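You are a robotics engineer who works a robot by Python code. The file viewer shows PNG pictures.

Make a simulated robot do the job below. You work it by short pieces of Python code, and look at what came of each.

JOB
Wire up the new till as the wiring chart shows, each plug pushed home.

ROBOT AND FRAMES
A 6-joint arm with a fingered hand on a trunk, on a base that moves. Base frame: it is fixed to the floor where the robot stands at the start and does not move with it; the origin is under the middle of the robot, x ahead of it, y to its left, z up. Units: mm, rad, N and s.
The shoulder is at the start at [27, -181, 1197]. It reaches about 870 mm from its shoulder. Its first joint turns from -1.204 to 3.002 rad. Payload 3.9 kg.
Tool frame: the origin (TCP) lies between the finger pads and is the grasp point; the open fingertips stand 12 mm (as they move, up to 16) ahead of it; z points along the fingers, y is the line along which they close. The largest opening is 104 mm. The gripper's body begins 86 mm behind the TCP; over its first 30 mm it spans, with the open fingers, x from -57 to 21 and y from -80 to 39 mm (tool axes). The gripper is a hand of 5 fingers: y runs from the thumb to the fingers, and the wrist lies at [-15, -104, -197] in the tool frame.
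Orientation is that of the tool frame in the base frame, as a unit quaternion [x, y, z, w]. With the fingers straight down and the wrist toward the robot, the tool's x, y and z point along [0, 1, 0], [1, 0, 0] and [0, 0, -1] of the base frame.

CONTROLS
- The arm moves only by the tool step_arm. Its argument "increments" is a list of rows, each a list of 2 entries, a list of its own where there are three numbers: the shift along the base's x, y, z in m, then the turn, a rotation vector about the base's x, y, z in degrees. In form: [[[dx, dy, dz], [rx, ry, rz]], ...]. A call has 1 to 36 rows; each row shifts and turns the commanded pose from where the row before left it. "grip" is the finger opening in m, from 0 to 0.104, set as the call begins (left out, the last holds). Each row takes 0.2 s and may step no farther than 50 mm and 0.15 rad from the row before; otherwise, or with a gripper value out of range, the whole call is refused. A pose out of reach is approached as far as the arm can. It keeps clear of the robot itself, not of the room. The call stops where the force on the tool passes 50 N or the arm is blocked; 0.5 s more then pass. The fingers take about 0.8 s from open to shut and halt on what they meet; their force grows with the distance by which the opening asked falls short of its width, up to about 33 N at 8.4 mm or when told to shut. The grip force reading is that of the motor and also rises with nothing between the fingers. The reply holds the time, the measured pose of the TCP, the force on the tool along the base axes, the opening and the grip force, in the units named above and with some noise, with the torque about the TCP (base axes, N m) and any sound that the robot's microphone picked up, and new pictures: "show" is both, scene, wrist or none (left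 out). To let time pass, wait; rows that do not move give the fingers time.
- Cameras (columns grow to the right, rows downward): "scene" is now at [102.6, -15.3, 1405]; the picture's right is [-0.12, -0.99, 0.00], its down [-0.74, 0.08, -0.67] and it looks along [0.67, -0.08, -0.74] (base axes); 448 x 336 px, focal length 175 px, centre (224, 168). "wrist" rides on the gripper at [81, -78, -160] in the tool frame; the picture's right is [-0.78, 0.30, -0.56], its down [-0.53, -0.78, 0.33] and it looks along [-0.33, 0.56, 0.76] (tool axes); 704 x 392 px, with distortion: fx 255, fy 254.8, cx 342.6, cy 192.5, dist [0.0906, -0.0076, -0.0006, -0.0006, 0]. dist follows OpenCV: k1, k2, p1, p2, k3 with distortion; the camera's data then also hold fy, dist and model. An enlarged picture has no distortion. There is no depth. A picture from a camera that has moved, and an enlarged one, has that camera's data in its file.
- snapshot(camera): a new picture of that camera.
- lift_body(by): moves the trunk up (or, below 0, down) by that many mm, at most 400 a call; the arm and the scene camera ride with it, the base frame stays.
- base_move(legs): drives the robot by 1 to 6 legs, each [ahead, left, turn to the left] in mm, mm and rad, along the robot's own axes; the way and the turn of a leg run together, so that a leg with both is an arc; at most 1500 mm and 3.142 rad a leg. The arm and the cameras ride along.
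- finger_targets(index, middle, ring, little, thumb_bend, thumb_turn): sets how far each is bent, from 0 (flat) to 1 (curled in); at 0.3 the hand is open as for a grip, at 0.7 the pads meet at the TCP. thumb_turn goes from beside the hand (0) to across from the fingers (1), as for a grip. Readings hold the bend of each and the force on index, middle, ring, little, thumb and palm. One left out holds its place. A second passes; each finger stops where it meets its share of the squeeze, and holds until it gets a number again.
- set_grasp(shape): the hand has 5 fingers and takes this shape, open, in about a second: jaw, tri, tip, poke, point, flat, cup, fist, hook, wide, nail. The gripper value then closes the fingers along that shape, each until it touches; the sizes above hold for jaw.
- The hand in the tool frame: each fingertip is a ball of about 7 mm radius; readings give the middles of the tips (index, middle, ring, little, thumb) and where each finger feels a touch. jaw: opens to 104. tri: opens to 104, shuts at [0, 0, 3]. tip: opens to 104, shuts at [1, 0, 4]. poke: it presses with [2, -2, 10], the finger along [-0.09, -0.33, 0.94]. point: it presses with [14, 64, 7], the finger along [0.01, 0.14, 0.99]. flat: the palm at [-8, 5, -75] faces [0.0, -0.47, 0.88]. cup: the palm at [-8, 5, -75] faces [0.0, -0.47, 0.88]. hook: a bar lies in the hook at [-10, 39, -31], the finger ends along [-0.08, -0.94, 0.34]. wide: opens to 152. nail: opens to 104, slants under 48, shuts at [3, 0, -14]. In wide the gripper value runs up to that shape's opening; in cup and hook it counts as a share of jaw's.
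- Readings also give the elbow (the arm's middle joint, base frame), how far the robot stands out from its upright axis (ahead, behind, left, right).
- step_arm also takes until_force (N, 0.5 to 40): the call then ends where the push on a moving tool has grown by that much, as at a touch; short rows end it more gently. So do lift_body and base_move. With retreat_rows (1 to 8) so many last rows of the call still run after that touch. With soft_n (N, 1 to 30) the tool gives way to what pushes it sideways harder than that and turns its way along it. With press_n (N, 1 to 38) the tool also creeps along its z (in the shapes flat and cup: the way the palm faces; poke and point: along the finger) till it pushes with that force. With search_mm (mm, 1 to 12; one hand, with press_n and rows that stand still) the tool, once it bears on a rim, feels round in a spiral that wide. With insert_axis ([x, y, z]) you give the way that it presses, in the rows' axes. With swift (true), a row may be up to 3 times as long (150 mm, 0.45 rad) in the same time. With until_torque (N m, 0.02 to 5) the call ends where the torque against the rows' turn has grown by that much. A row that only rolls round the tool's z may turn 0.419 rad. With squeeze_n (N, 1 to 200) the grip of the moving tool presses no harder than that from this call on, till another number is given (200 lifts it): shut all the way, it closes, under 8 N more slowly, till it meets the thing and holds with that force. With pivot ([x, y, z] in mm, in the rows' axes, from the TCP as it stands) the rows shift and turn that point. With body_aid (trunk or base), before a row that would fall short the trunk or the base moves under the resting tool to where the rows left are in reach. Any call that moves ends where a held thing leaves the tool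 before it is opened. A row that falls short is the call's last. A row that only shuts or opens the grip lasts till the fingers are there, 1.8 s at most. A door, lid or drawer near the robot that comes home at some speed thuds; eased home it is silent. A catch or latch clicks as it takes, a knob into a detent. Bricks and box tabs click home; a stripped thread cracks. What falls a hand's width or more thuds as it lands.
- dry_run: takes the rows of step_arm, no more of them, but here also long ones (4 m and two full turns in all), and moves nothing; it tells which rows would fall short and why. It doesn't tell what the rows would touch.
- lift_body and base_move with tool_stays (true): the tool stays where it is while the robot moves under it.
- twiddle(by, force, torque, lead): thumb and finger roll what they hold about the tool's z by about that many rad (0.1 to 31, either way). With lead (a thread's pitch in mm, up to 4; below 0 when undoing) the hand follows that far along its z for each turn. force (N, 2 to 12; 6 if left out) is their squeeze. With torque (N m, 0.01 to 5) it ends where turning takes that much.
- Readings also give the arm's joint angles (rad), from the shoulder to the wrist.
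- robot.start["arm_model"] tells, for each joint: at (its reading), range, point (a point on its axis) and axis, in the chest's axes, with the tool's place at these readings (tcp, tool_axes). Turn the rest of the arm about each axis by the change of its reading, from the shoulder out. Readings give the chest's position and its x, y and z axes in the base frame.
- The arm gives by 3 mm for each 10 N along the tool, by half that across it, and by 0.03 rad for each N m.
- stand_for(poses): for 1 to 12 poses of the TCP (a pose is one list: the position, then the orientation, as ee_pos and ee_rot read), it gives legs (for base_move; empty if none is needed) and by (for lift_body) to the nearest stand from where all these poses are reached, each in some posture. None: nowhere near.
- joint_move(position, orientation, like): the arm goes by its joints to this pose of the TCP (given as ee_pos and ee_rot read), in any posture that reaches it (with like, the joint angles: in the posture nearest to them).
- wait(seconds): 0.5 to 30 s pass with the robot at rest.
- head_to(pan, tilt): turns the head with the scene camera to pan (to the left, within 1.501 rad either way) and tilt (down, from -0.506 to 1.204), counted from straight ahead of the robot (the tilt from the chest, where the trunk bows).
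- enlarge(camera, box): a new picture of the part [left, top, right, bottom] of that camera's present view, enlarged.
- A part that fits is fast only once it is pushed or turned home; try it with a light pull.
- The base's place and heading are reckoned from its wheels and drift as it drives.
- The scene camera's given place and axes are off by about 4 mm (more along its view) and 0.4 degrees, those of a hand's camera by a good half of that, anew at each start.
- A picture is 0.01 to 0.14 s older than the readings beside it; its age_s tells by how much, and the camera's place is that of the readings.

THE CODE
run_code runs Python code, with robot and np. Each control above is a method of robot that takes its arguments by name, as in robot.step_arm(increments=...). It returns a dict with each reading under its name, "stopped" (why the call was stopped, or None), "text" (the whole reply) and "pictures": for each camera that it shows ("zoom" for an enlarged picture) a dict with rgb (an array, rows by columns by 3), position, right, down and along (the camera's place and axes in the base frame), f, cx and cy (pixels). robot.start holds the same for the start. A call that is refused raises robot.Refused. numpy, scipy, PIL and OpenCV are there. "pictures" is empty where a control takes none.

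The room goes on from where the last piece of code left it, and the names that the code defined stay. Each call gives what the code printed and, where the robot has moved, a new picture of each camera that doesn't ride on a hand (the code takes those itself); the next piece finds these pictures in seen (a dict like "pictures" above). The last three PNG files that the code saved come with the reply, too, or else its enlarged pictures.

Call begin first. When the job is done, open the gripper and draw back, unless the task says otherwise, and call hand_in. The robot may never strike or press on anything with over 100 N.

Request:
begin()

```text
The code runs in /workdir/runs/start0.
time_s: 0.0
ee_pos: [279.4, -467.7, 1321.4]
ee_rot: [0.707, 0.707, 0.001, -0.001]
wrist_force: [-0.1, -0.3, -1.2]
wrist_torque: [-0.01, 0.0, -0.03]
finger_gap: 103.4
gripper_force: 0.1
shape: jaw
bend: [0.3, 0.3, 0.3, 0.3, 0.3, 0.97]
finger forces: [0.1, 0.0, 0.0, 0.0, 0.0, 0.0]
fingertips: [[5.1, 57.9, 2.5], [-11.5, 58.8, 4.3], [-27.8, 59.3, -0.6], [-42.8, 57.3, -19.2], [0.2, -59.4, 2.0]]
joint angles: [0.93, 1.977, 0.0, 1.913, 2.023, -1.648, 0.312]
elbow: [-53.2, -484.9, 1300.5]
trunk travel left (down, up): [-302.0, 155.0]
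robot x, y, heading: [1.2, -2.5, -0.004]
stands out: [355.0, 284.0, 284.0, 564.0]
chest position: [-13.5, -5.1, 1198.9]
chest axes: [[0.998, 0.0003, -0.0638], [0.0, 1.0, 0.004], [0.0638, -0.004, 0.998]]
head pan, tilt: [-0.117, 0.77]
at 0 s; pictures: scene
```

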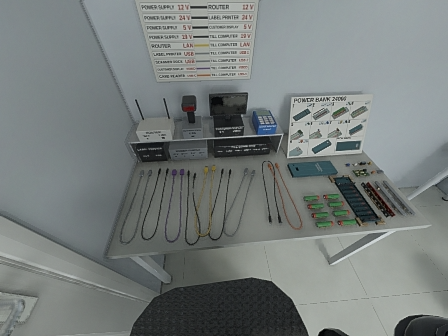

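```python
print(robot.start.keys())
print(robot.start['arm_model'])
from PIL import Image
def save(p,name,scale=1):
    im=Image.fromarray(p['rgb'].astype(np.uint8))
    if scale!=1: im=im.resize((int(im.width*scale),int(im.height*scale)),Image.LANCZOS)
    im.save(name)
r=robot.enlarge(camera='scene',box=[125,0,275,90]); save(r['pictures']['zoom'],'a.png'); print(r['text'])
r=robot.enlarge(camera='scene',box=[120,85,290,175]); save(r['pictures']['zoom'],'b.png')
r=robot.enlarge(camera='scene',box=[110,150,310,260]); save(r['pictures']['zoom'],'c.png')
print({k:(v.shape if k=='rgb' else v) for k,v in r['pictures']['zoom'].items()})
```

```text
dict_keys(['stopped', 'text', 'time_s', 'ee_pos', 'ee_rot', 'wrist_force', 'wrist_torque', 'finger_gap', 'gripper_force', 'shape', 'bend', 'finger forces', 'fingertips', 'joint angles', 'elbow', 'trunk travel left (down, up)', 'robot x, y, heading', 'stands out', 'chest position', 'chest axes', 'head pan, tilt', 'pictures', 'arm_model'])
{'at': [0.93061, 1.97746, 0.0, 1.91253, 2.02231, -1.64846, 0.31189], 'range': [[-1.15192, 2.96706], [-0.40143, 2.56563], [0.0, 0.0], [0.03491, 2.51327], [-2.86234, 2.86234], [-2.00713, 2.00713], [-3.00197, 3.00197]], 'point': [[40.3, -106.8, 1.5], [40.3, -176.5, 1.8], [8.8, -267.6, 25.6], [-46.8, -480.0, 105.2], [15.1, -475.7, 185.4], [167.4, -470.5, 337.3], [203.3, -470.8, 295.6]], 'axis': [[-0.0003, -1.0, 0.004], [-0.5976, -0.003, -0.8018], [0.0, 0.0, 0.0], [-0.7363, 0.3979, 0.5473], [0.6694, 0.3103, 0.6751], [0.2324, -0.9505, 0.2064], [0.6516, -0.0054, -0.7585]], 'slides': [False, False, False, False, False, False, False], 'tcp': [284.3, -456.8, 147.0], 'tool_axes': [[0.0005, 1.0, -0.0068], [0.998, 0.0, 0.0639], [0.0639, -0.0068, -0.9979]]}
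2.99 times; it has an f, cx and cy of its own
{'position': array([ 102.6,  -15.3, 1405. ]), 'right': array([-0.116 , -0.9932,  0.0035]), 'down': array([-0.7352,  0.0836, -0.6727]), 'along': array([ 0.6679, -0.0806, -0.7399]), 'f': 391.2, 'cx': 255.4, 'cy': 85.1, 'age_s': 0.062, 'rgb': (336, 448, 3)}
at 0 s; pictures: a.png, b.png, c.png
```

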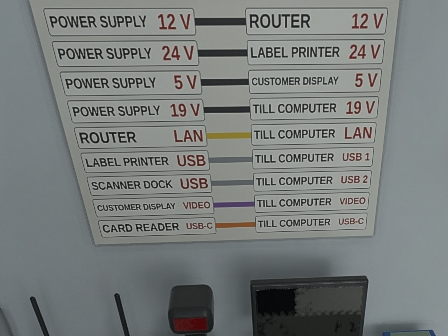

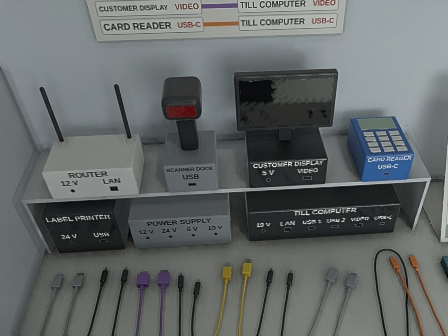

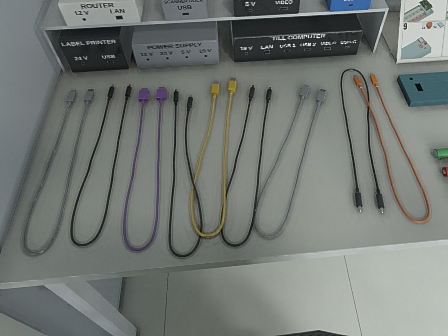

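```python
r=robot.head_to(pan=0.0,tilt=0.3); save(r['pictures']['scene'],'a.png',2); print(r['text'])
r=robot.enlarge(camera='scene',box=[150,20,330,180]); save(r['pictures']['zoom'],'b.png',2)
r=robot.snapshot(camera='wrist'); save(r['pictures']['wrist'],'c.png'); print({k:(v.shape if k=='rgb' else v) for k,v in r['pictures']['wrist'].items()})
```

```text
time_s: 1.3
ee_pos: [279.7, -467.4, 1321.3]
ee_rot: [0.707, 0.707, 0.001, -0.001]
wrist_force: [-0.6, -0.8, -0.7]
wrist_torque: [0.01, 0.03, 0.0]
finger_gap: 103.4
gripper_force: 0.1
shape: jaw
bend: [0.3, 0.3, 0.3, 0.3, 0.3, 0.97]
finger forces: [0.0, 0.0, 0.0, 0.0, 0.0, 0.0]
fingertips: [[5.1, 57.9, 2.5], [-11.5, 58.8, 4.3], [-27.8, 59.3, -0.6], [-42.8, 57.3, -19.2], [0.2, -59.4, 2.0]]
joint angles: [0.93, 1.976, 0.0, 1.913, 2.023, -1.648, 0.314]
elbow: [-53.2, -484.9, 1300.5]
trunk travel left (down, up): [-302.0, 155.0]
robot x, y, heading: [1.2, -2.5, -0.004]
stands out: [356.0, 284.0, 284.0, 564.0]
chest position: [-13.5, -5.1, 1198.9]
chest axes: [[0.998, 0.0003, -0.0638], [0.0, 1.0, 0.004], [0.0638, -0.004, 0.998]]
head pan, tilt: [0.002, 0.298]
{'position': array([ 200.4, -386.9, 1482.4]), 'right': array([ 0.2954, -0.7779,  0.5546]), 'down': array([-0.7768, -0.5334, -0.3346]), 'along': array([ 0.5562, -0.332 , -0.7618]), 'f': 255.0, 'cx': 342.6, 'cy': 192.5, 'fy': 254.8, 'dist': array([ 0.0906, -0.0076, -0.0006, -0.0006,  0.    ]), 'model': 'radial', 'age_s': 0.093, 'rgb': (392, 704, 3)}
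at 1 s; pictures: scene, a.png, b.png, c.png
```

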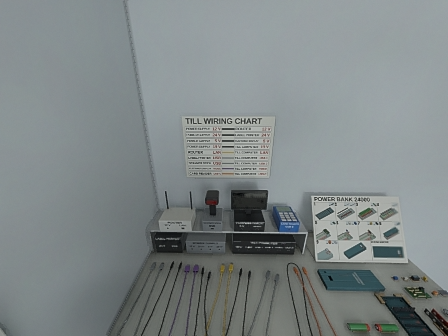

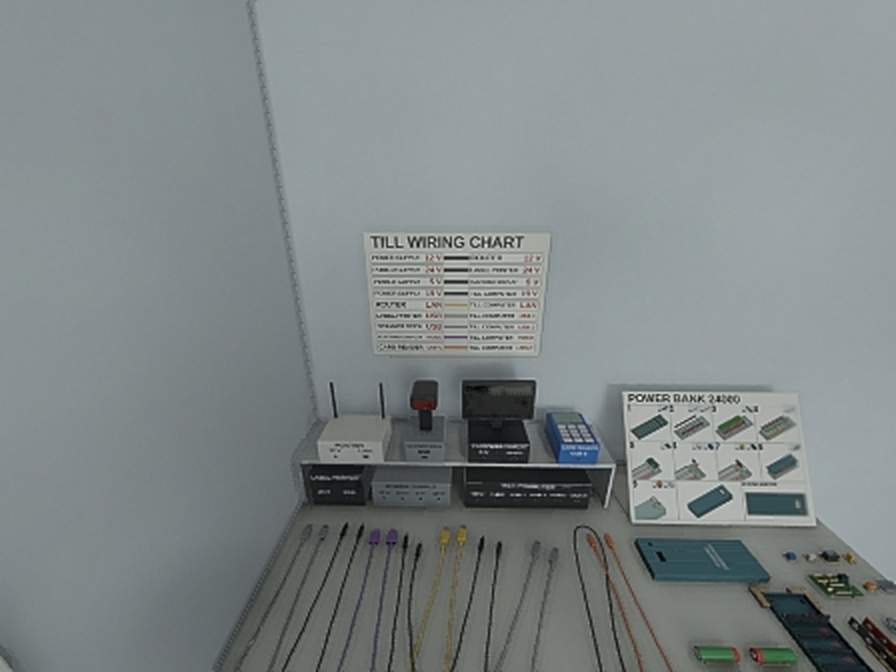

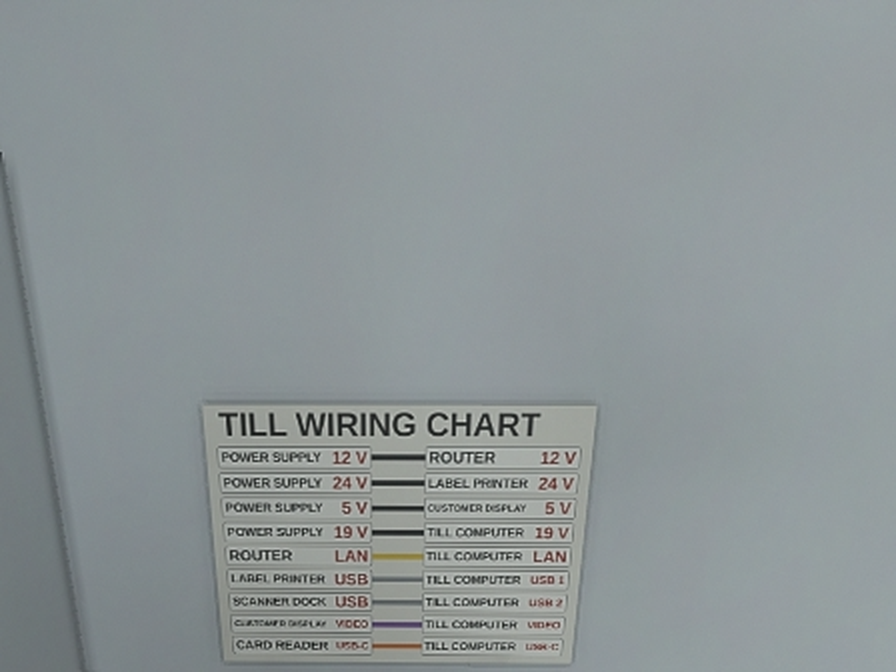

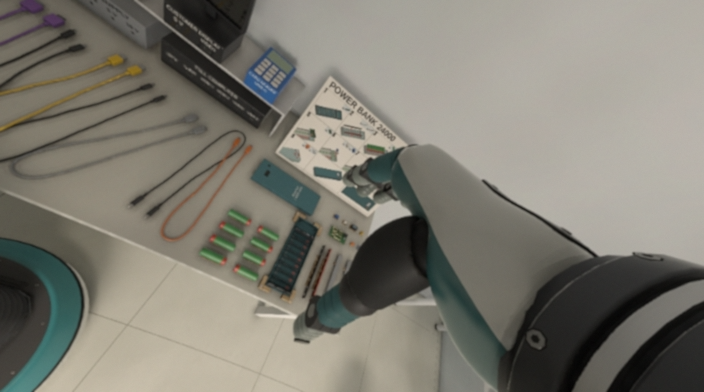

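```python
import cv2
from scipy.spatial.transform import Rotation as Rot
np.set_printoptions(precision=2,suppress=True,linewidth=160)
def camR(p):
    M=np.array([p['right'],p['down'],p['along']],float).T
    U,_,Vt=np.linalg.svd(M); return U@Vt
def ray(p,u,v):
    fy=p.get('fy',p['f'])
    if p.get('dist') is not None and np.any(p.get('dist')):
        K=np.array([[p['f'],0,p['cx']],[0,fy,p['cy']],[0,0,1]],float)
        q=cv2.undistortPoints(np.array([[[u,v]]],float),K,np.array(p['dist'],float))[0,0]
    else: q=[(u-p['cx'])/p['f'],(v-p['cy'])/fy]
    d=camR(p)@np.array([q[0],q[1],1.]); return np.array(p['position'],float),d/np.linalg.norm(d)
def onplane(p,u,v,val,ax=2):
    o,d=ray(p,u,v); return o+d*(val-o[ax])/d[ax]
def proj(p,P):
    P=np.atleast_2d(np.array(P,float)); c=(P-p['position'])@camR(p)
    x=c[:,0]/c[:,2]; y=c[:,1]/c[:,2]
    if p.get('dist') is not None:
        k1,k2,p1,p2,k3=p['dist']; r2=x*x+y*y; k=1+k1*r2+k2*r2**2+k3*r2**3
        x,y=x*k+2*p1*x*y+p2*(r2+2*x*x), y*k+p1*(r2+2*y*y)+2*p2*x*y
    return np.c_[p['f']*x+p['cx'],p.get('fy',p['f'])*y+p['cy']]
def tri(obs):
    A=np.zeros((3,3));b=np.zeros(3);rs=[]
    for p,u,v in obs:
        o,d=ray(p,u,v); M=np.eye(3)-np.outer(d,d); A+=M;b+=M@o;rs.append((o,M))
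    X=np.linalg.solve(A,b); return X,[round(float(np.linalg.norm(M@(X-o))),2) for o,M in rs]
def zoom(cam,box,name=None,scale=2):
    p=robot.enlarge(camera=cam,box=[int(b) for b in box])['pictures']['zoom']
    if name: save(p,name,scale)
    return p
w0=r['pictures']['wrist']
s0=robot.start['pictures']['scene']
for a,b in [((303,224),(164,238)),((268,165),(243,133)),((245,170),(192,118))]:
    print(tri([(s0,*a),(w0,*b)]))
r=robot.head_to(pan=0.0,tilt=0.85)
s1=r['pictures']['scene']
z1=zoom('scene',[140,125,240,200],'a.png')
z2=zoom('scene',[230,125,330,200],'b.png')
```

```text
(array([ 332.44, -329.25,  812.14]), [5.98, 5.98])
(array([ 702.27, -316.59,  745.09]), [6.94, 6.94])
(array([ 656.93, -190.04,  754.12]), [6.45, 6.45])
at 3 s; pictures: scene, a.png, b.png
```

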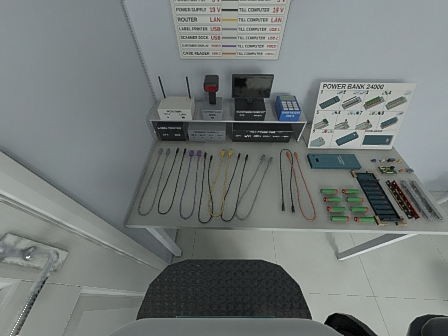

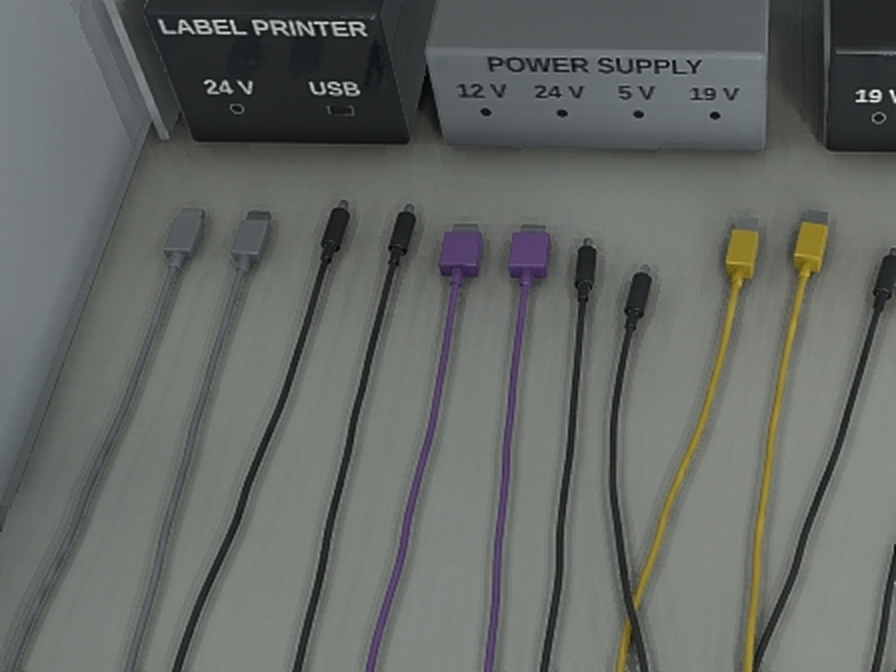

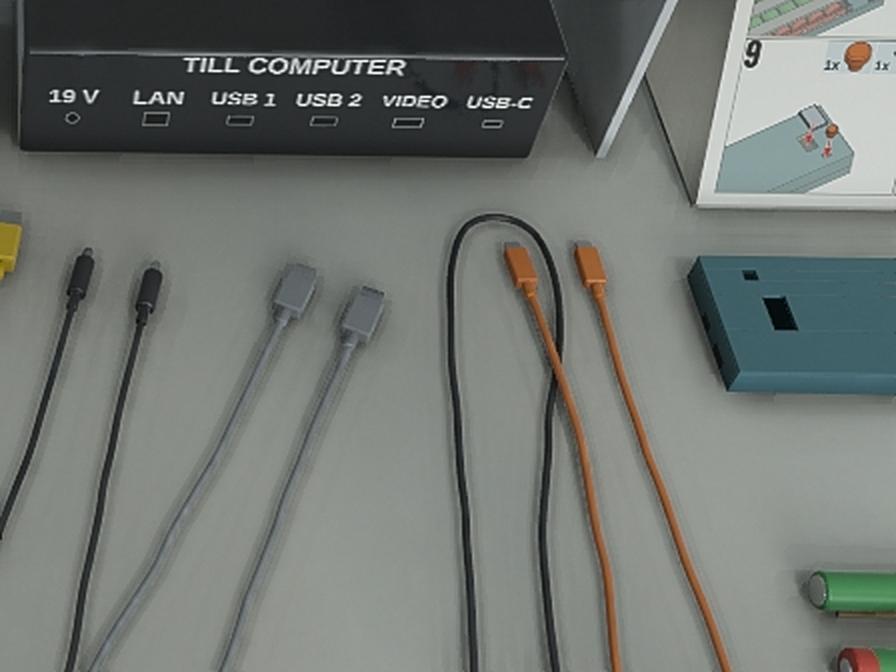

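```python
def mosaic(cam,box,tile=(74,55)):
    # one virtual 6x picture made of tiles (scene camera only)
    l,t,rr,b=box; ps=[]
    for y in range(t,b,tile[1]-4):
        for x in range(l,rr,tile[0]-4):
            ps.append(zoom(cam,[x,y,x+tile[0],y+tile[1]]))
    return ps
def stitch(ps,base,box,S=6):
    l,t,rr,b=box; W,H=(rr-l)*S,(b-t)*S
    out=dict(position=np.array(ps[0]['position']),right=ps[0]['right'],down=ps[0]['down'],along=ps[0]['along'],f=base['f']*S,cx=(base['cx']-l)*S,cy=(base['cy']-t)*S)
    img=np.zeros((H,W,3),np.uint8)
    for p in ps:
        k=out['f']/p['f']; M=np.array([[k,0,out['cx']-k*p['cx']],[0,k,out['cy']-k*p['cy']]])
        w=cv2.warpAffine(p['rgb'],M,(W,H),flags=cv2.INTER_CUBIC); m=np.zeros(p['rgb'].shape[:2],np.uint8); m[3:-3,3:-3]=255
        m=cv2.warpAffine(m,M,(W,H))>250; img[m]=w[m]
    out['rgb']=img; return out
def big(box,name=None,S=6):
    base=robot.snapshot(camera='scene')['pictures']['scene']
    o=stitch(mosaic('scene',box),base,box,S)
    if name: save(o,name)
    return o
import time
t=time.time()
B1=big([120,70,330,230],'a.png'); print(time.time()-t)
r=robot.lift_body(by=-250); print(r['text'])
r=robot.head_to(pan=-0.05,tilt=0.5)
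```

```text
9.186628818511963
time_s: 6.3
ee_pos: [280.1, -467.8, 1073.3]
ee_rot: [0.707, 0.707, 0.001, -0.002]
wrist_force: [0.8, 0.0, -0.1]
wrist_torque: [0.03, 0.03, 0.02]
finger_gap: 103.7
gripper_force: 0.0
shape: jaw
bend: [0.3, 0.3, 0.3, 0.3, 0.3, 0.97]
finger forces: [0.0, 0.0, 0.0, 0.0, 0.0, 0.1]
fingertips: [[5.1, 57.9, 2.5], [-11.5, 58.8, 4.3], [-27.8, 59.3, -0.6], [-42.8, 57.3, -19.2], [0.2, -59.4, 2.0]]
joint angles: [1.464, 2.103, 0.0, 1.854, 2.183, -1.813, 0.251]
elbow: [-11.8, -469.5, 1020.2]
trunk travel left (down, up): [-52.0, 405.0]
robot x, y, heading: [1.2, -2.5, -0.004]
stands out: [356.0, 284.0, 284.0, 544.0]
chest position: [79.4, -3.9, 924.3]
chest axes: [[0.9115, 0.0016, -0.4114], [0.0001, 1.0, 0.004], [0.4114, -0.0037, 0.9115]]
head pan, tilt: [0.002, 0.852]
at 7 s; pictures: scene, a.png
```

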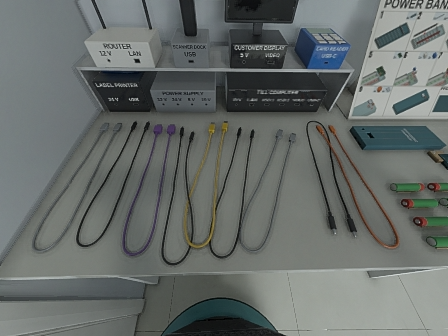

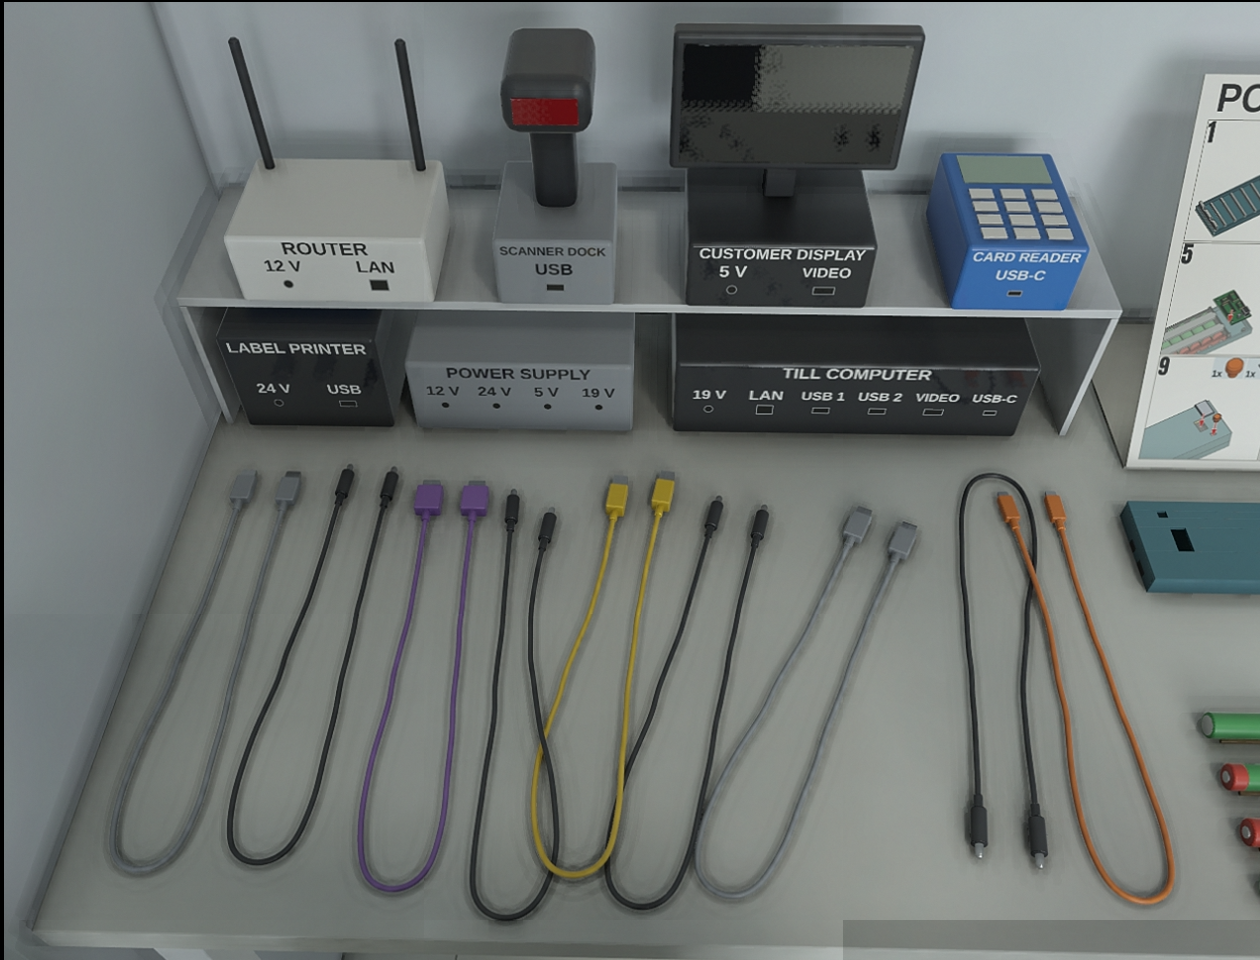

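```python
B2=big([70,20,360,160],'a.png',S=5)
print(B2['position'],B2['along'])
z=zoom('scene',[90,110,160,160],'b.png')
z=zoom('scene',[265,115,335,165],'c.png')
```

```text
[ 280.9   -8.9 1095.3] [ 0.6  -0.04 -0.8 ]
at 7 s; pictures: a.png, b.png, c.png
```

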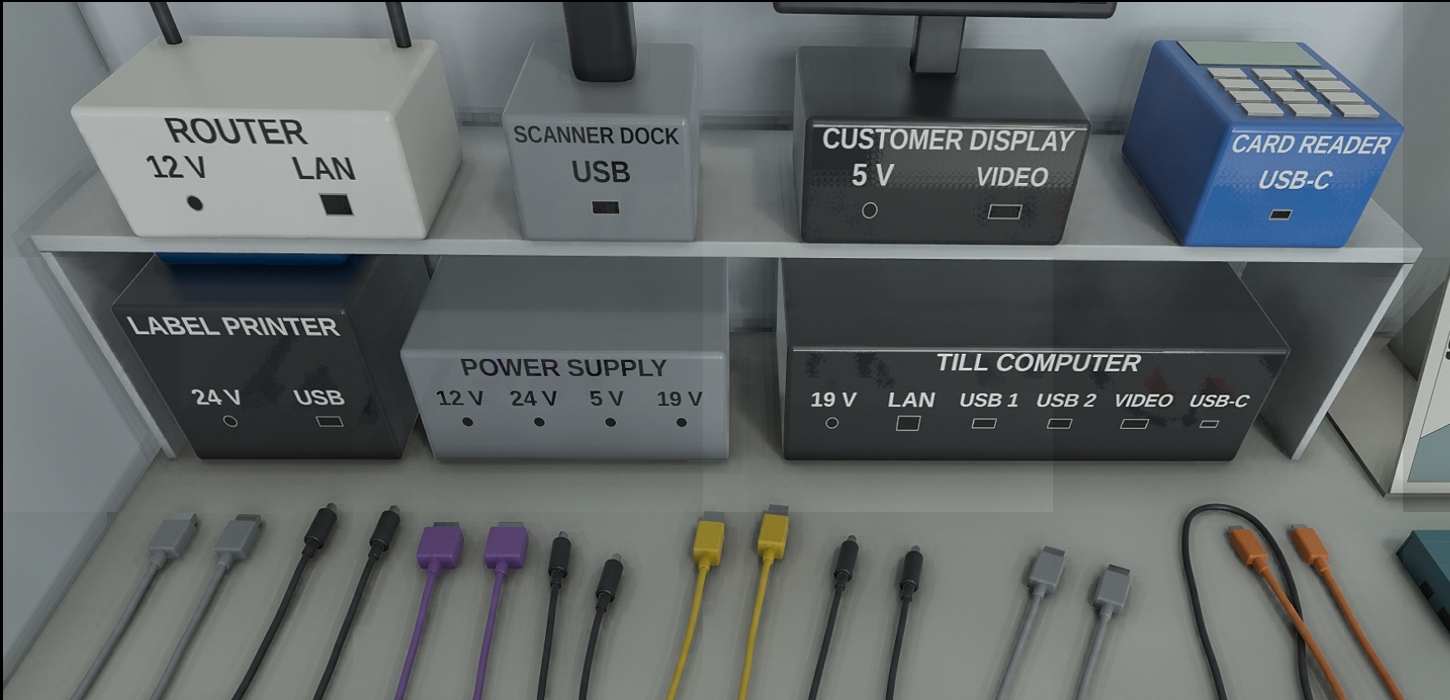

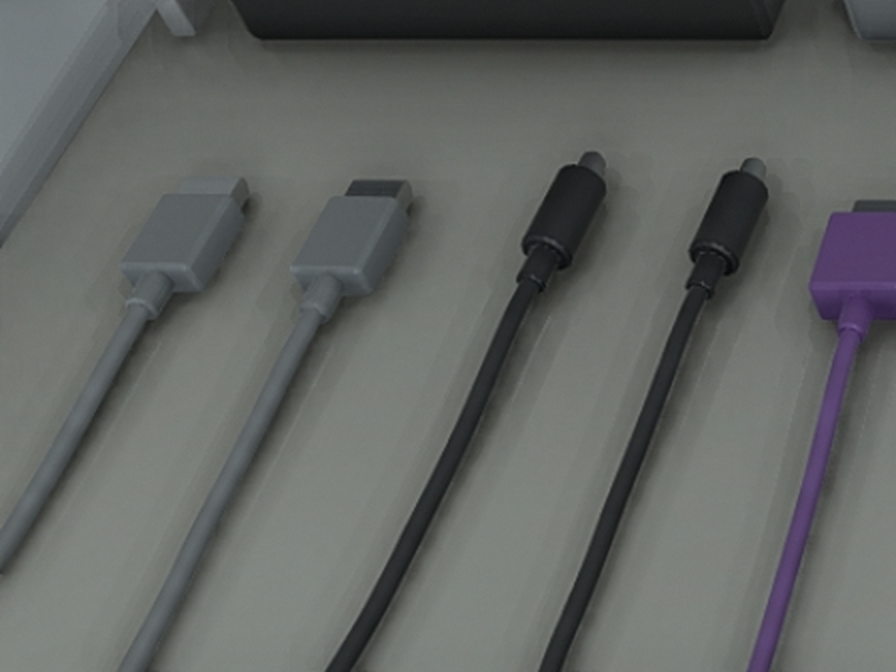

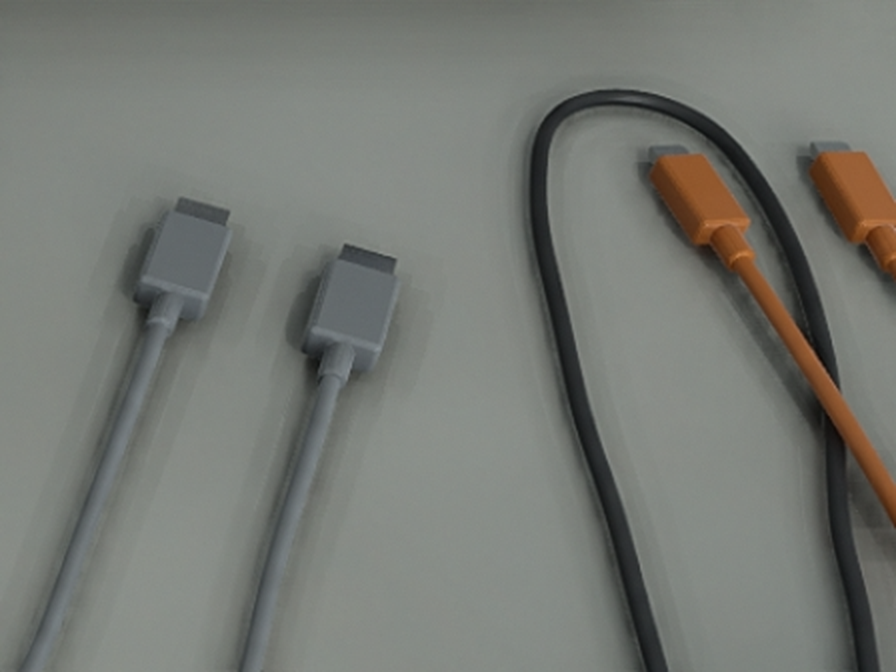

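```python
names=['R12','RLAN','SUSB','D5','DVID','CUSBC','P24','PUSB','S12','S24','S5','S19','T19','TLAN','TUSB1','TUSB2','TVID','TUSBC']
u1=[(288.5,284),(379,285),(555,287),(731,289.5),(823,290.5),(1014,293.5),(278.5,402.5),(348,403.5),(445,405),(496.5,406),(547.5,406.5),(598.5,407),(708,409),(764.5,409.5),(820.5,410.5),(877,411.5),(933,412),(989.5,413)]
u2=[(195,203),(336.5,204.5),(605.5,207),(869.5,210),(1005,212),(1281,214.5),(230,421),(329,421.5),(467.5,422),(539,422),(610.5,422),(681.5,422.5),(832,423),(908,423),(984,423.5),(1059.5,424),(1134.5,424),(1209,424.5)]
S0={}
for n,a,b in zip(names,u1,u2):
    X,e=tri([(B1,*a),(B2,*b)]); S0[n]=X; print(n,X,e)
for n,a,b in [('shelfL',(179,298),(33,236)),('shelfR',(1120,311),(1421,249)),('footR',(1063,434),(1296,459)),('tipB1',(349,465),(331,504)),('tipF2',(763,505),(915,546)),('antL',(269,168),(175,42)),('tillbl',(674,431),(785,459))]:
    print(n,tri([(B1,*a),(B2,*b)]))
s2=robot.snapshot(camera='scene')['pictures']['scene']
print(robot.set_grasp(shape='tip')['text'])
save(robot.snapshot(camera='wrist')['pictures']['wrist'],'a.png')
print(robot.set_grasp(shape='nail')['text'])
save(robot.snapshot(camera='wrist')['pictures']['wrist'],'b.png')
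```

```text
R12 [777.98 257.23 901.25] [0.32, 0.32]
RLAN [777.84 187.2  900.4 ] [0.11, 0.11]
SUSB [775.79  50.76 899.78] [0.2, 0.2]
D5 [771.33 -85.32 900.13] [0.81, 0.81]
DVID [ 769.47 -155.99  900.06] [1.12, 1.12]
CUSBC [ 762.37 -300.05  901.78] [1.2, 1.2]
P24 [780.78 298.81 776.46] [0.52, 0.52]
PUSB [780.04 238.43 775.83] [0.57, 0.57]
S12 [781.13 154.22 773.32] [0.09, 0.09]
S24 [778.66 109.04 774.33] [0.08, 0.08]
S5 [778.9   64.56 773.52] [0.16, 0.16]
S19 [779.77  20.04 772.03] [0.39, 0.39]
T19 [774.   -75.24 774.46] [0.81, 0.81]
TLAN [ 772.84 -123.86  774.7 ] [0.73, 0.73]
TUSB1 [ 769.82 -171.83  775.92] [0.96, 0.96]
TUSB2 [ 767.79 -220.    776.38] [0.97, 0.97]
TVID [ 765.61 -267.52  777.42] [1.16, 1.16]
TUSBC [ 764.02 -315.43  777.55] [1.15, 1.15]
shelfL (array([783.07, 349.61, 884.04]), [0.95, 0.95])
shelfR (array([ 763.82, -387.55,  883.92]), [1.3, 1.3])
footR (array([ 767.91, -388.77,  748.45]), [1.41, 1.41])
tipB1 (array([730.86, 234.62, 750.64]), [0.15, 0.15])
tipF2 (array([ 681.37, -117.91,  752.68]), [1.23, 1.23])
antL (array([872.71, 280.21, 942.46]), [0.43, 0.43])
tillbl (array([775.79, -46.53, 746.85]), [0.5, 0.5])
time_s: 8.4
ee_pos: [281.6, -467.6, 1073.1]
ee_rot: [0.707, 0.707, -0.001, -0.003]
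wrist_force: [0.6, 0.6, -0.7]
wrist_torque: [0.0, 0.0, 0.03]
finger_gap: 98.4
gripper_force: 0.1
shape: tip
bend: [0.31, 0.92, 0.93, 0.92, 0.3, 0.97]
finger forces: [0.0, 0.0, 0.0, 0.0, 0.0, 0.1]
fingertips: [[0.2, 57.3, 1.9], [-9.0, -3.0, -45.3], [-24.8, -7.0, -52.6], [-35.3, -8.7, -55.4], [0.2, -59.4, 2.0]]
joint angles: [1.464, 2.1, 0.0, 1.857, 2.18, -1.815, 0.253]
elbow: [-12.6, -464.6, 1020.6]
trunk travel left (down, up): [-52.0, 405.0]
robot x, y, heading: [1.2, -2.5, -0.004]
stands out: [348.0, 284.0, 284.0, 545.0]
chest position: [79.7, -3.8, 924.2]
chest axes: [[0.9113, 0.0016, -0.4117], [0.0, 1.0, 0.0039], [0.4117, -0.0035, 0.9113]]
head pan, tilt: [-0.049, 0.499]
time_s: 9.3
ee_pos: [281.7, -467.6, 1072.9]
ee_rot: [0.707, 0.707, -0.001, -0.003]
wrist_force: [0.1, -0.7, 0.5]
wrist_torque: [0.01, 0.0, -0.02]
finger_gap: 98.3
gripper_force: 0.1
shape: nail
bend: [0.31, 0.93, 0.95, 0.95, 0.3, 0.97]
finger forces: [0.1, 0.0, 0.1, 0.0, 0.0, 0.0]
fingertips: [[0.2, 57.3, 1.9], [-9.4, -3.7, -47.5], [-25.2, -6.9, -54.4], [-35.4, -9.4, -60.7], [-0.4, -60.3, 2.4]]
joint angles: [1.464, 2.1, 0.0, 1.857, 2.18, -1.815, 0.253]
elbow: [-12.6, -464.6, 1020.6]
trunk travel left (down, up): [-52.0, 405.0]
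robot x, y, heading: [1.2, -2.5, -0.004]
stands out: [348.0, 284.0, 284.0, 545.0]
chest position: [79.7, -3.8, 924.2]
chest axes: [[0.9113, 0.0016, -0.4117], [0.0, 1.0, 0.0039], [0.4117, -0.0035, 0.9113]]
head pan, tilt: [-0.049, 0.499]
at 9 s; pictures: scene, a.png, b.png
```

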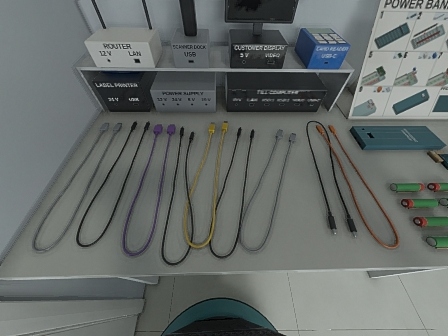

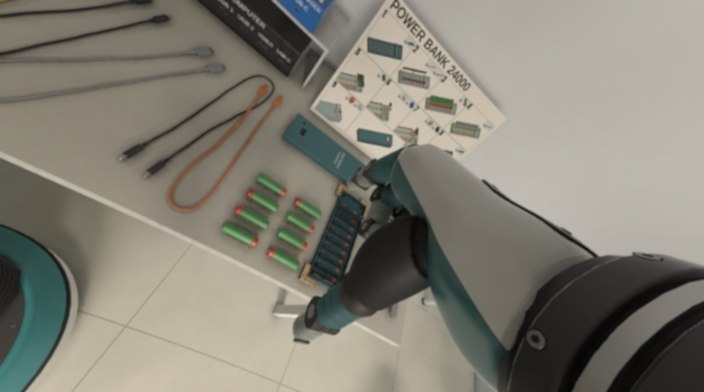

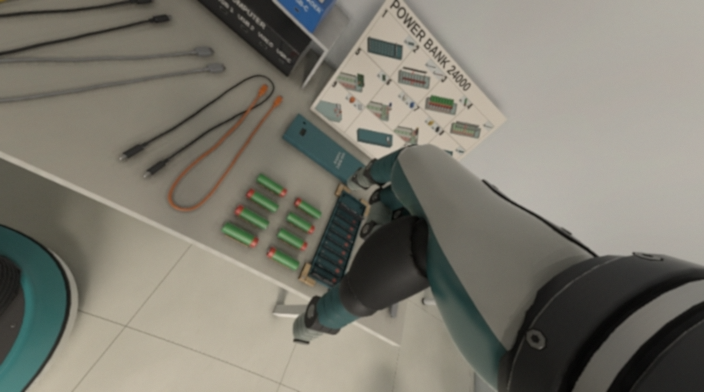

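```python
r=robot.head_to(pan=0.6,tilt=0.45); sl=r['pictures']['scene']; save(sl,'a.png',3)
save(s1,'b.png',3)
print(onplane(B1,30,932,746),onplane(B1,215,430,746),onplane(B1,800,957,746))
```

```text
[328.4  371.23 746.  ] [779.1 362.9 746. ] [ 312.95 -111.23  746.  ]
at 11 s; pictures: scene, a.png, b.png
```

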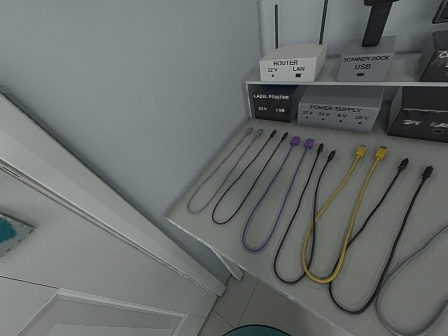

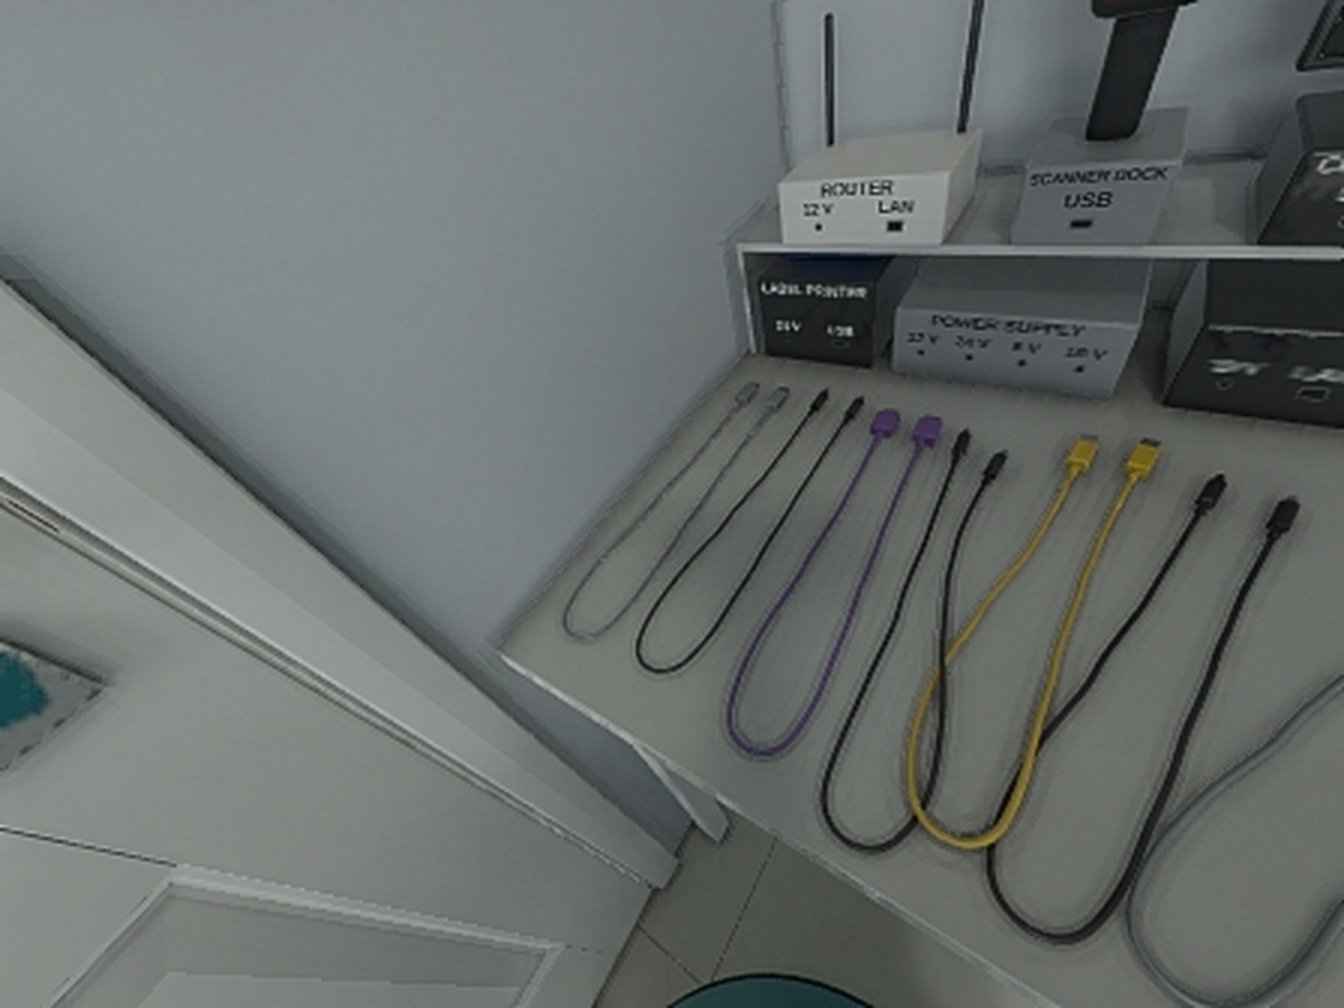

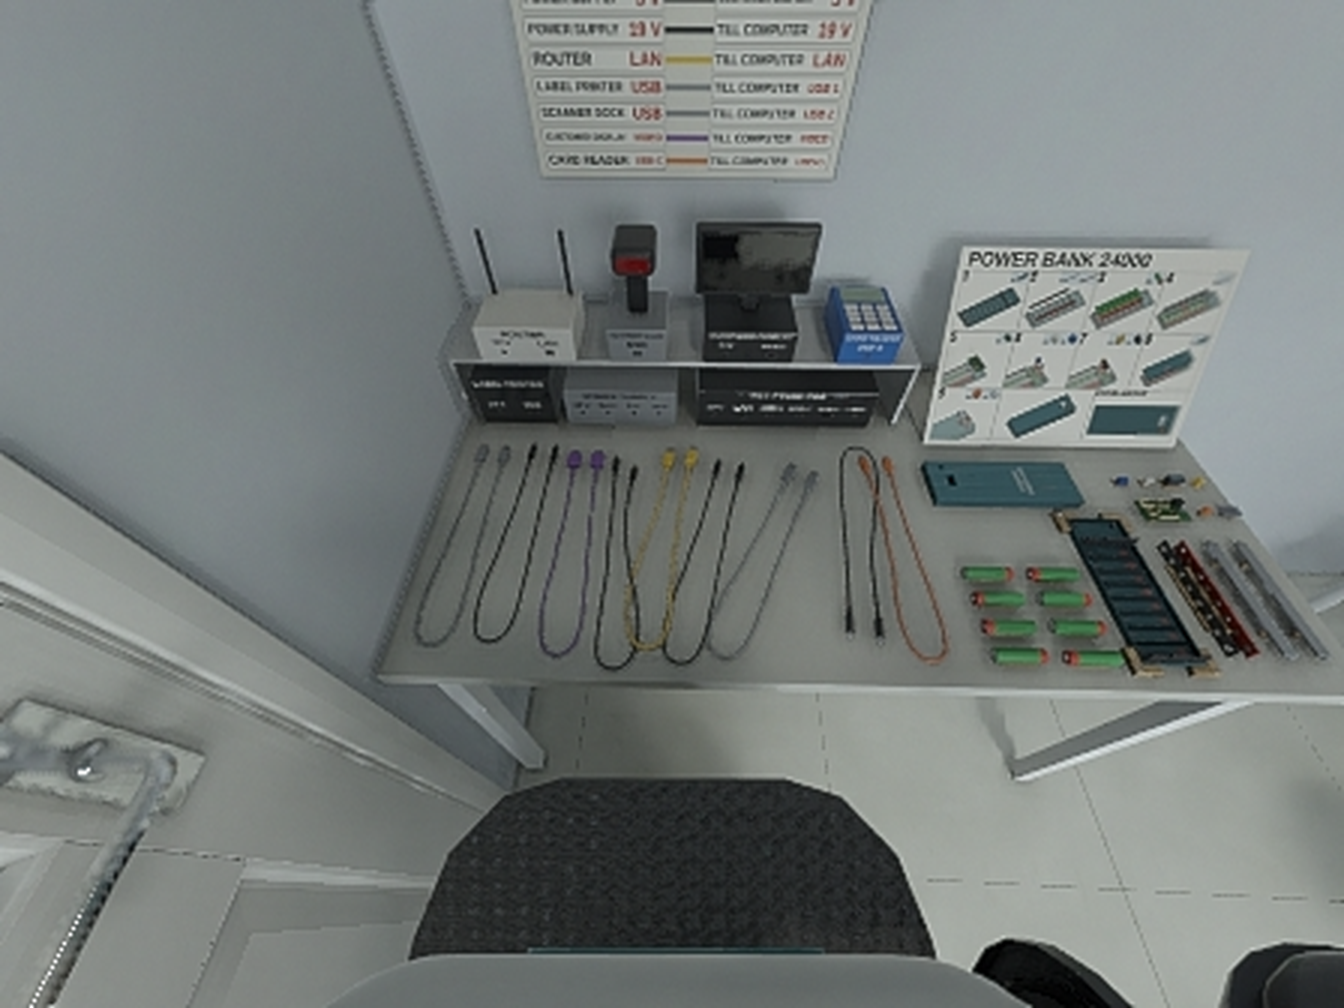

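```python
print('floor wall',onplane(sl,693/3,822/3,0),onplane(sl,678/3,860/3,0),onplane(sl,655/3,890/3,0),onplane(sl,600/3,990/3,0),onplane(s1,530/3,730/3,0))
# corner line: intersect vertical planes
def hor(p,u,v):
    o,d=ray(p,u,v); return o[:2],d[:2]/np.linalg.norm(d[:2])
for a in [(sl,780/3,50/3),(sl,786/3,150/3),(s1,368/3,5/3),(s1,450/3,240/3)]:
    o,d=hor(*a); print([ (x,round(o[1]+d[1]*(x-o[0])/d[0])) for x in (930,950,970)])
print('chart bl',tri([(s1,541/3,177/3),(s0,156,81)]))
print('shelf back',onplane(B1,650,190,884),onplane(B2,750,130,884))
am=robot.start['arm_model']
J=[0,1,3,4,5,6]
def fk(q,chest=None,full=False):
    R=np.eye(3);t=np.zeros(3);pts=[]
    for i in range(7):
        p=np.array(am['point'][i]); pts.append(R@p+t)
        if i==2: continue
        a=np.array(am['axis'][i]);a=a/np.linalg.norm(a)
        Ri=Rot.from_rotvec(a*(q[i]-am['at'][i])).as_matrix()
        t=R@(p-Ri@p)+t; R=R@Ri
    P=R@np.array(am['tcp'])+t; Rt=R@np.array(am['tool_axes']).T
    if chest is not None:
        c,C=chest; P=c+C@P; Rt=C@Rt; pts=[c+C@p for p in pts]
    return (P,Rt,np.array(pts)) if full else (P,Rt)
def chest(r): return np.array(r['chest position']),np.array(r['chest axes']).T
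P,Rt,pts=fk(r['joint angles'],chest(r),True); print(P,r['ee_pos'],Rt,pts,(pts-P)@Rt)
```

```text
floor wall [363.21 375.72   0.  ] [297.53 369.51   0.  ] [238.65 382.58   0.  ] [ 80.91 390.02   0.  ] [453.31 360.43   0.  ]
[(930, 350), (950, 360), (970, 369)]
[(930, 352), (950, 361), (970, 370)]
[(930, 350), (950, 359), (970, 367)]
[(930, 347), (950, 355), (970, 364)]
chart bl (array([ 849.  ,  167.27, 1121.86]), [2.28, 2.28])
shelf back [934.45 -24.74 884.  ] [930.25 -28.97 884.  ]
[ 281.34 -461.45 1073.45] [281.7, -467.6, 1072.9] [[-0.    1.   -0.01]
 [ 1.    0.    0.  ]
 [ 0.   -0.01 -1.  ]] [[ 117.04 -110.54  908.56]
 [ 117.16 -180.24  908.57]
 [  74.23 -266.13  933.85]
 [ -10.75 -466.43 1018.68]
 [  40.05 -467.47 1106.43]
 [ 177.98 -476.83 1271.3 ]
 [ 210.9  -476.72 1227.21]] [[ 351.39 -162.28  165.82]
 [ 281.69 -162.39  165.8 ]
 [ 195.94 -205.72  140.76]
 [  -4.1  -291.8    56.38]
 [  -5.28 -241.48  -31.64]
 [ -15.04 -104.5  -197.27]
 [ -15.04  -71.34 -153.36]]
at 11 s; pictures: none, as the robot has not moved
```

```python
from scipy.optimize import least_squares
ST={'r':r}
def upd(r):
    if 'ee_pos' in r: ST['r']=r
    return r
def pose(r=None):
    r=r or ST['r']; return np.array(r['ee_pos'],float),Rot.from_quat(r['ee_rot']).as_matrix()
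def Rx(a): return Rot.from_euler('x',a,degrees=True).as_matrix()
def Ry(a): return Rot.from_euler('y',a,degrees=True).as_matrix()
def Rz(a): return Rot.from_euler('z',a,degrees=True).as_matrix()
R1=np.array([[1,0,0],[0,-1,0],[0,0,-1]],float)
def ori(yaw=0,tilt=30,roll=0): return Rz(yaw)@Rx(roll)@Ry(-tilt)@R1
def mkrows(P0,R0,P1,Rn,step=40,astep=7.5):
    d=np.array(P1,float)-P0; rv=Rot.from_matrix(Rn@R0.T).as_rotvec(degrees=True)
    n=max(1,int(np.ceil(max(np.linalg.norm(d)/step,np.linalg.norm(rv)/astep))))
    return [[list(map(float,d/n/1000)),list(map(float,rv/n))] for _ in range(n)]
def brief(r):
    s='pos %s F %s T %s gap %s ff %s'%(r['ee_pos'],r['wrist_force'],r['wrist_torque'],r['finger_gap'],r['finger forces'])
    if r['stopped']: s+=' STOPPED: '+str(r['stopped'])
    known=('time_s','ee_pos','ee_rot','wrist_force','wrist_torque','finger_gap','gripper_force','shape','bend','finger forces','fingertips','joint angles','elbow','trunk travel','robot x','stands out','chest','head pan')
    ex=[l for l in r['text'].split('\n') if not l.startswith(known)]
    return s+(' | '+' ; '.join(ex) if ex else '')
def goto(P=None,R=None,step=40,astep=7.5,verbose=True,**kw):
    P0,R0=pose(); P=P0 if P is None else np.array(P,float); R=R0 if R is None else R
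    rows=mkrows(P0,R0,P,R,step,astep)
    for i in range(0,len(rows),36):
        r=upd(robot.step_arm(increments=rows[i:i+36],**kw))
        if r['stopped']: break
    P1,Rn=pose()
    if verbose or r['stopped']: print(brief(r),'err',P1-P,round(np.degrees(Rot.from_matrix(Rn@R.T).magnitude()),2))
    return r
def ik(P,R,ch,q0=None):
    lo=np.array([am['range'][j][0] for j in J]);hi=np.array([am['range'][j][1] for j in J])
    q0=np.array(q0 if q0 is not None else ST['r']['joint angles'])[J]
    def full(x): q=np.zeros(7);q[J]=x;return q
    def f(x):
        p,Rr=fk(full(x),ch); return np.r_[p-P,200*Rot.from_matrix(Rr@R.T).as_rotvec()]
    s=least_squares(f,np.clip(q0,lo+.01,hi-.01),bounds=(lo,hi)); return full(s.x),np.linalg.norm(s.fun)
r=upd(robot.set_grasp(shape='tip'))
print(ori())
P,R=pose()
tgt=np.array([520,-130,900.])
print(robot.dry_run(increments=mkrows(P,R,tgt,ori(),50,8))['text'])
print(ik(tgt,ori(),chest(r)))
```

```text
[[ 0.87  0.    0.5 ]
 [ 0.   -1.    0.  ]
 [ 0.5   0.   -0.87]]
would fall short: row 6, 7, 8, 9, 10, 11, 12 (row 6: joint 2, 3 at its end (1 is at the shoulder); short by 23.0 mm and 0.087 rad; no clear posture reaches the last pose from here; it does with the base -71.0 mm ahead and 71.0 to the left and the trunk moved by 150.0; with body_aid the robot looks for a place from which the rows are in reach)
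fingertips at the last pose, as now bent (base frame): [[520.0, -187.0, 900.0], [488.0, -124.0, 937.0], [470.0, -121.0, 936.0], [457.0, -120.0, 936.0], [520.0, -69.0, 899.0]]
(array([ 0.44,  2.57,  0.  ,  2.51,  1.19, -0.58,  3.  ]), np.float64(151.8148128498268))
at 12 s; pictures: scene
```

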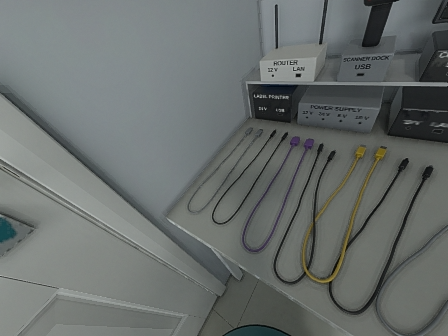

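```python
lo=np.array([am['range'][j][0] for j in J]);hi=np.array([am['range'][j][1] for j in J])
AX=[np.array(a)/max(np.linalg.norm(a),1e-9) for a in am['axis']]; PT=[np.array(p) for p in am['point']]
TA=np.array(am['tool_axes']).T; U,_,Vt=np.linalg.svd(TA); TA=U@Vt
def rod(a,t):
    K=np.array([[0,-a[2],a[1]],[a[2],0,-a[0]],[-a[1],a[0],0]]); return np.eye(3)+np.sin(t)*K+(1-np.cos(t))*K@K
def fkj(x):
    R=np.eye(3);t=np.zeros(3);ps=[];as_=[]
    for k,i in enumerate(J):
        ps.append(R@PT[i]+t); as_.append(R@AX[i]); Ri=rod(AX[i],x[k]-am['at'][i]); t=R@(PT[i]-Ri@PT[i])+t; R=R@Ri
    P=R@np.array(am['tcp'])+t; ps=np.array(ps);as_=np.array(as_)
    return P,R@TA,np.r_[np.cross(as_,P-ps).T,200*as_.T],ps
def ik2(P,R,ch,x0,it=40):
    c,C=ch; Pc=C.T@(P-c); Rc=C.T@R; x=np.array(x0,float)
    for _ in range(it):
        p,Rr,Jm,ps=fkj(x); e=np.r_[Pc-p,200*Rot.from_matrix(Rc@Rr.T).as_rotvec()]
        if np.linalg.norm(e)<0.3: break
        d=Jm.T@np.linalg.solve(Jm@Jm.T+100*np.eye(6),e); d*=min(1,0.5/np.abs(d).max()); x=np.clip(x+d,lo,hi)
    return x,np.linalg.norm(e),c+C@ps[2]
rng=np.random.default_rng(0)
def allik(P,R,ch,n=14):
    out=[]
    for _ in range(n):
        x,e,el=ik2(np.array(P,float),R,ch,lo+(hi-lo)*rng.random(6))
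        if e<1 and not any(np.abs(x-o[0]).max()<.1 for o in out): out.append((x,el))
    return out
def chs(l,bx=0,by=0,h=0):
    k=-l/250; c=np.array([-13.5+93*k,-5,1198.9-274.6*k]); return np.array([bx,by,0])+Rz(h)@c, Rz(h)@Ry(3.7+20.6*k)
R2=np.array([[-1,0,0],[0,1,0],[0,0,-1]],float)
def ori2(yaw=0,tilt=30,roll=0): return Rz(yaw)@Rx(roll)@Ry(-tilt)@R2
for l in (0,-125,-250):
  for P in ([740,-300,775],[740,-75,775],[740,150,775],[740,50,900]):
    for nm,R in (('o1',ori()),('o2',ori2(tilt=40))):
        print(l,P,nm,[(str(x),str(el.round())) for x,el in allik(P,R,chs(l,80,0,0))])
```

```text
0 [740, -300, 775] o1 [('[ 0.66  0.13  1.17  2.61  1.28 -1.41]', '[ 316. -225.  944.]'), ('[ 0.69 -0.06  0.88 -0.79 -1.13  1.99]', '[ 324. -163.  947.]')]
0 [740, -300, 775] o2 [('[ 0.85  0.41  0.43 -1.86  1.14  0.56]', '[ 341. -315. 1004.]'), ('[ 0.77  0.34  0.93  1.08 -1.24 -2.12]', '[ 332. -293.  981.]')]
0 [740, -75, 775] o1 [('[ 0.78 -0.32  0.94  2.16  1.36 -1.16]', '[335. -79. 979.]')]
0 [740, -75, 775] o2 [('[ 0.67  0.07  0.88 -2.25  1.01  1.  ]', '[ 320. -206.  944.]'), ('[ 0.65 -0.11  1.2   0.6  -1.16 -1.85]', '[ 312. -147.  939.]')]
0 [740, 150, 775] o1 []
0 [740, 150, 775] o2 [('[ 0.86 -0.31  0.5  -2.56  0.66  1.12]', '[352. -83. 997.]')]
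0 [740, 50, 900] o1 []
0 [740, 50, 900] o2 [('[ 0.77 -0.17  1.15 -2.62  1.2   1.37]', '[ 341. -128.  968.]')]
-125 [740, -300, 775] o1 [('[ 0.82  0.2   1.69  2.69  1.72 -1.65]', '[ 353. -247.  797.]')]
-125 [740, -300, 775] o2 [('[ 0.82  0.5   1.57  1.15 -1.47 -1.65]', '[ 335. -341.  826.]'), ('[-0.82  2.53  1.57  1.21  0.67 -0.31]', '[ 404. -371. 1160.]'), ('[ 0.86  0.58  1.14 -1.85  1.37  1.11]', '[ 336. -364.  846.]')]
-125 [740, -75, 775] o1 []
-125 [740, -75, 775] o2 [('[ 0.82  0.12  1.45 -2.36  1.39  1.42]', '[ 356. -221.  794.]'), ('[ 0.8  -0.16  1.72  0.49 -1.58 -1.59]', '[ 351. -129.  792.]')]
-125 [740, 150, 775] o1 []
-125 [740, 150, 775] o2 []
-125 [740, 50, 900] o1 []
-125 [740, 50, 900] o2 [('[ 1.05 -0.2   1.5  -2.7   1.6   1.61]', '[ 407. -115.  851.]')]
-250 [740, -300, 775] o1 [('[ 1.2  -0.1   1.7  -0.78 -1.87  1.33]', '[ 448. -148.  695.]')]
-250 [740, -300, 775] o2 [('[-0.18  2.27  1.72  0.45  0.55  0.33]', '[ 343. -433. 1070.]'), ('[ 1.16  0.73  1.41 -1.77  1.57  1.44]', '[ 385. -402.  748.]')]
-250 [740, -75, 775] o1 []
-250 [740, -75, 775] o2 [('[ 1.19  0.15  1.71 -2.33  1.72  1.72]', '[ 445. -232.  694.]'), ('[ 1.17 -0.21  1.97  0.48 -1.97 -1.36]', '[ 439. -113.  692.]')]
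-250 [740, 150, 775] o1 []
-250 [740, 150, 775] o2 []
-250 [740, 50, 900] o1 []
-250 [740, 50, 900] o2 [('[ 1.51 -0.22  1.58 -2.68  1.89  1.82]', '[ 497. -109.  786.]')]
at 12 s; pictures: none, as the robot has not moved
```

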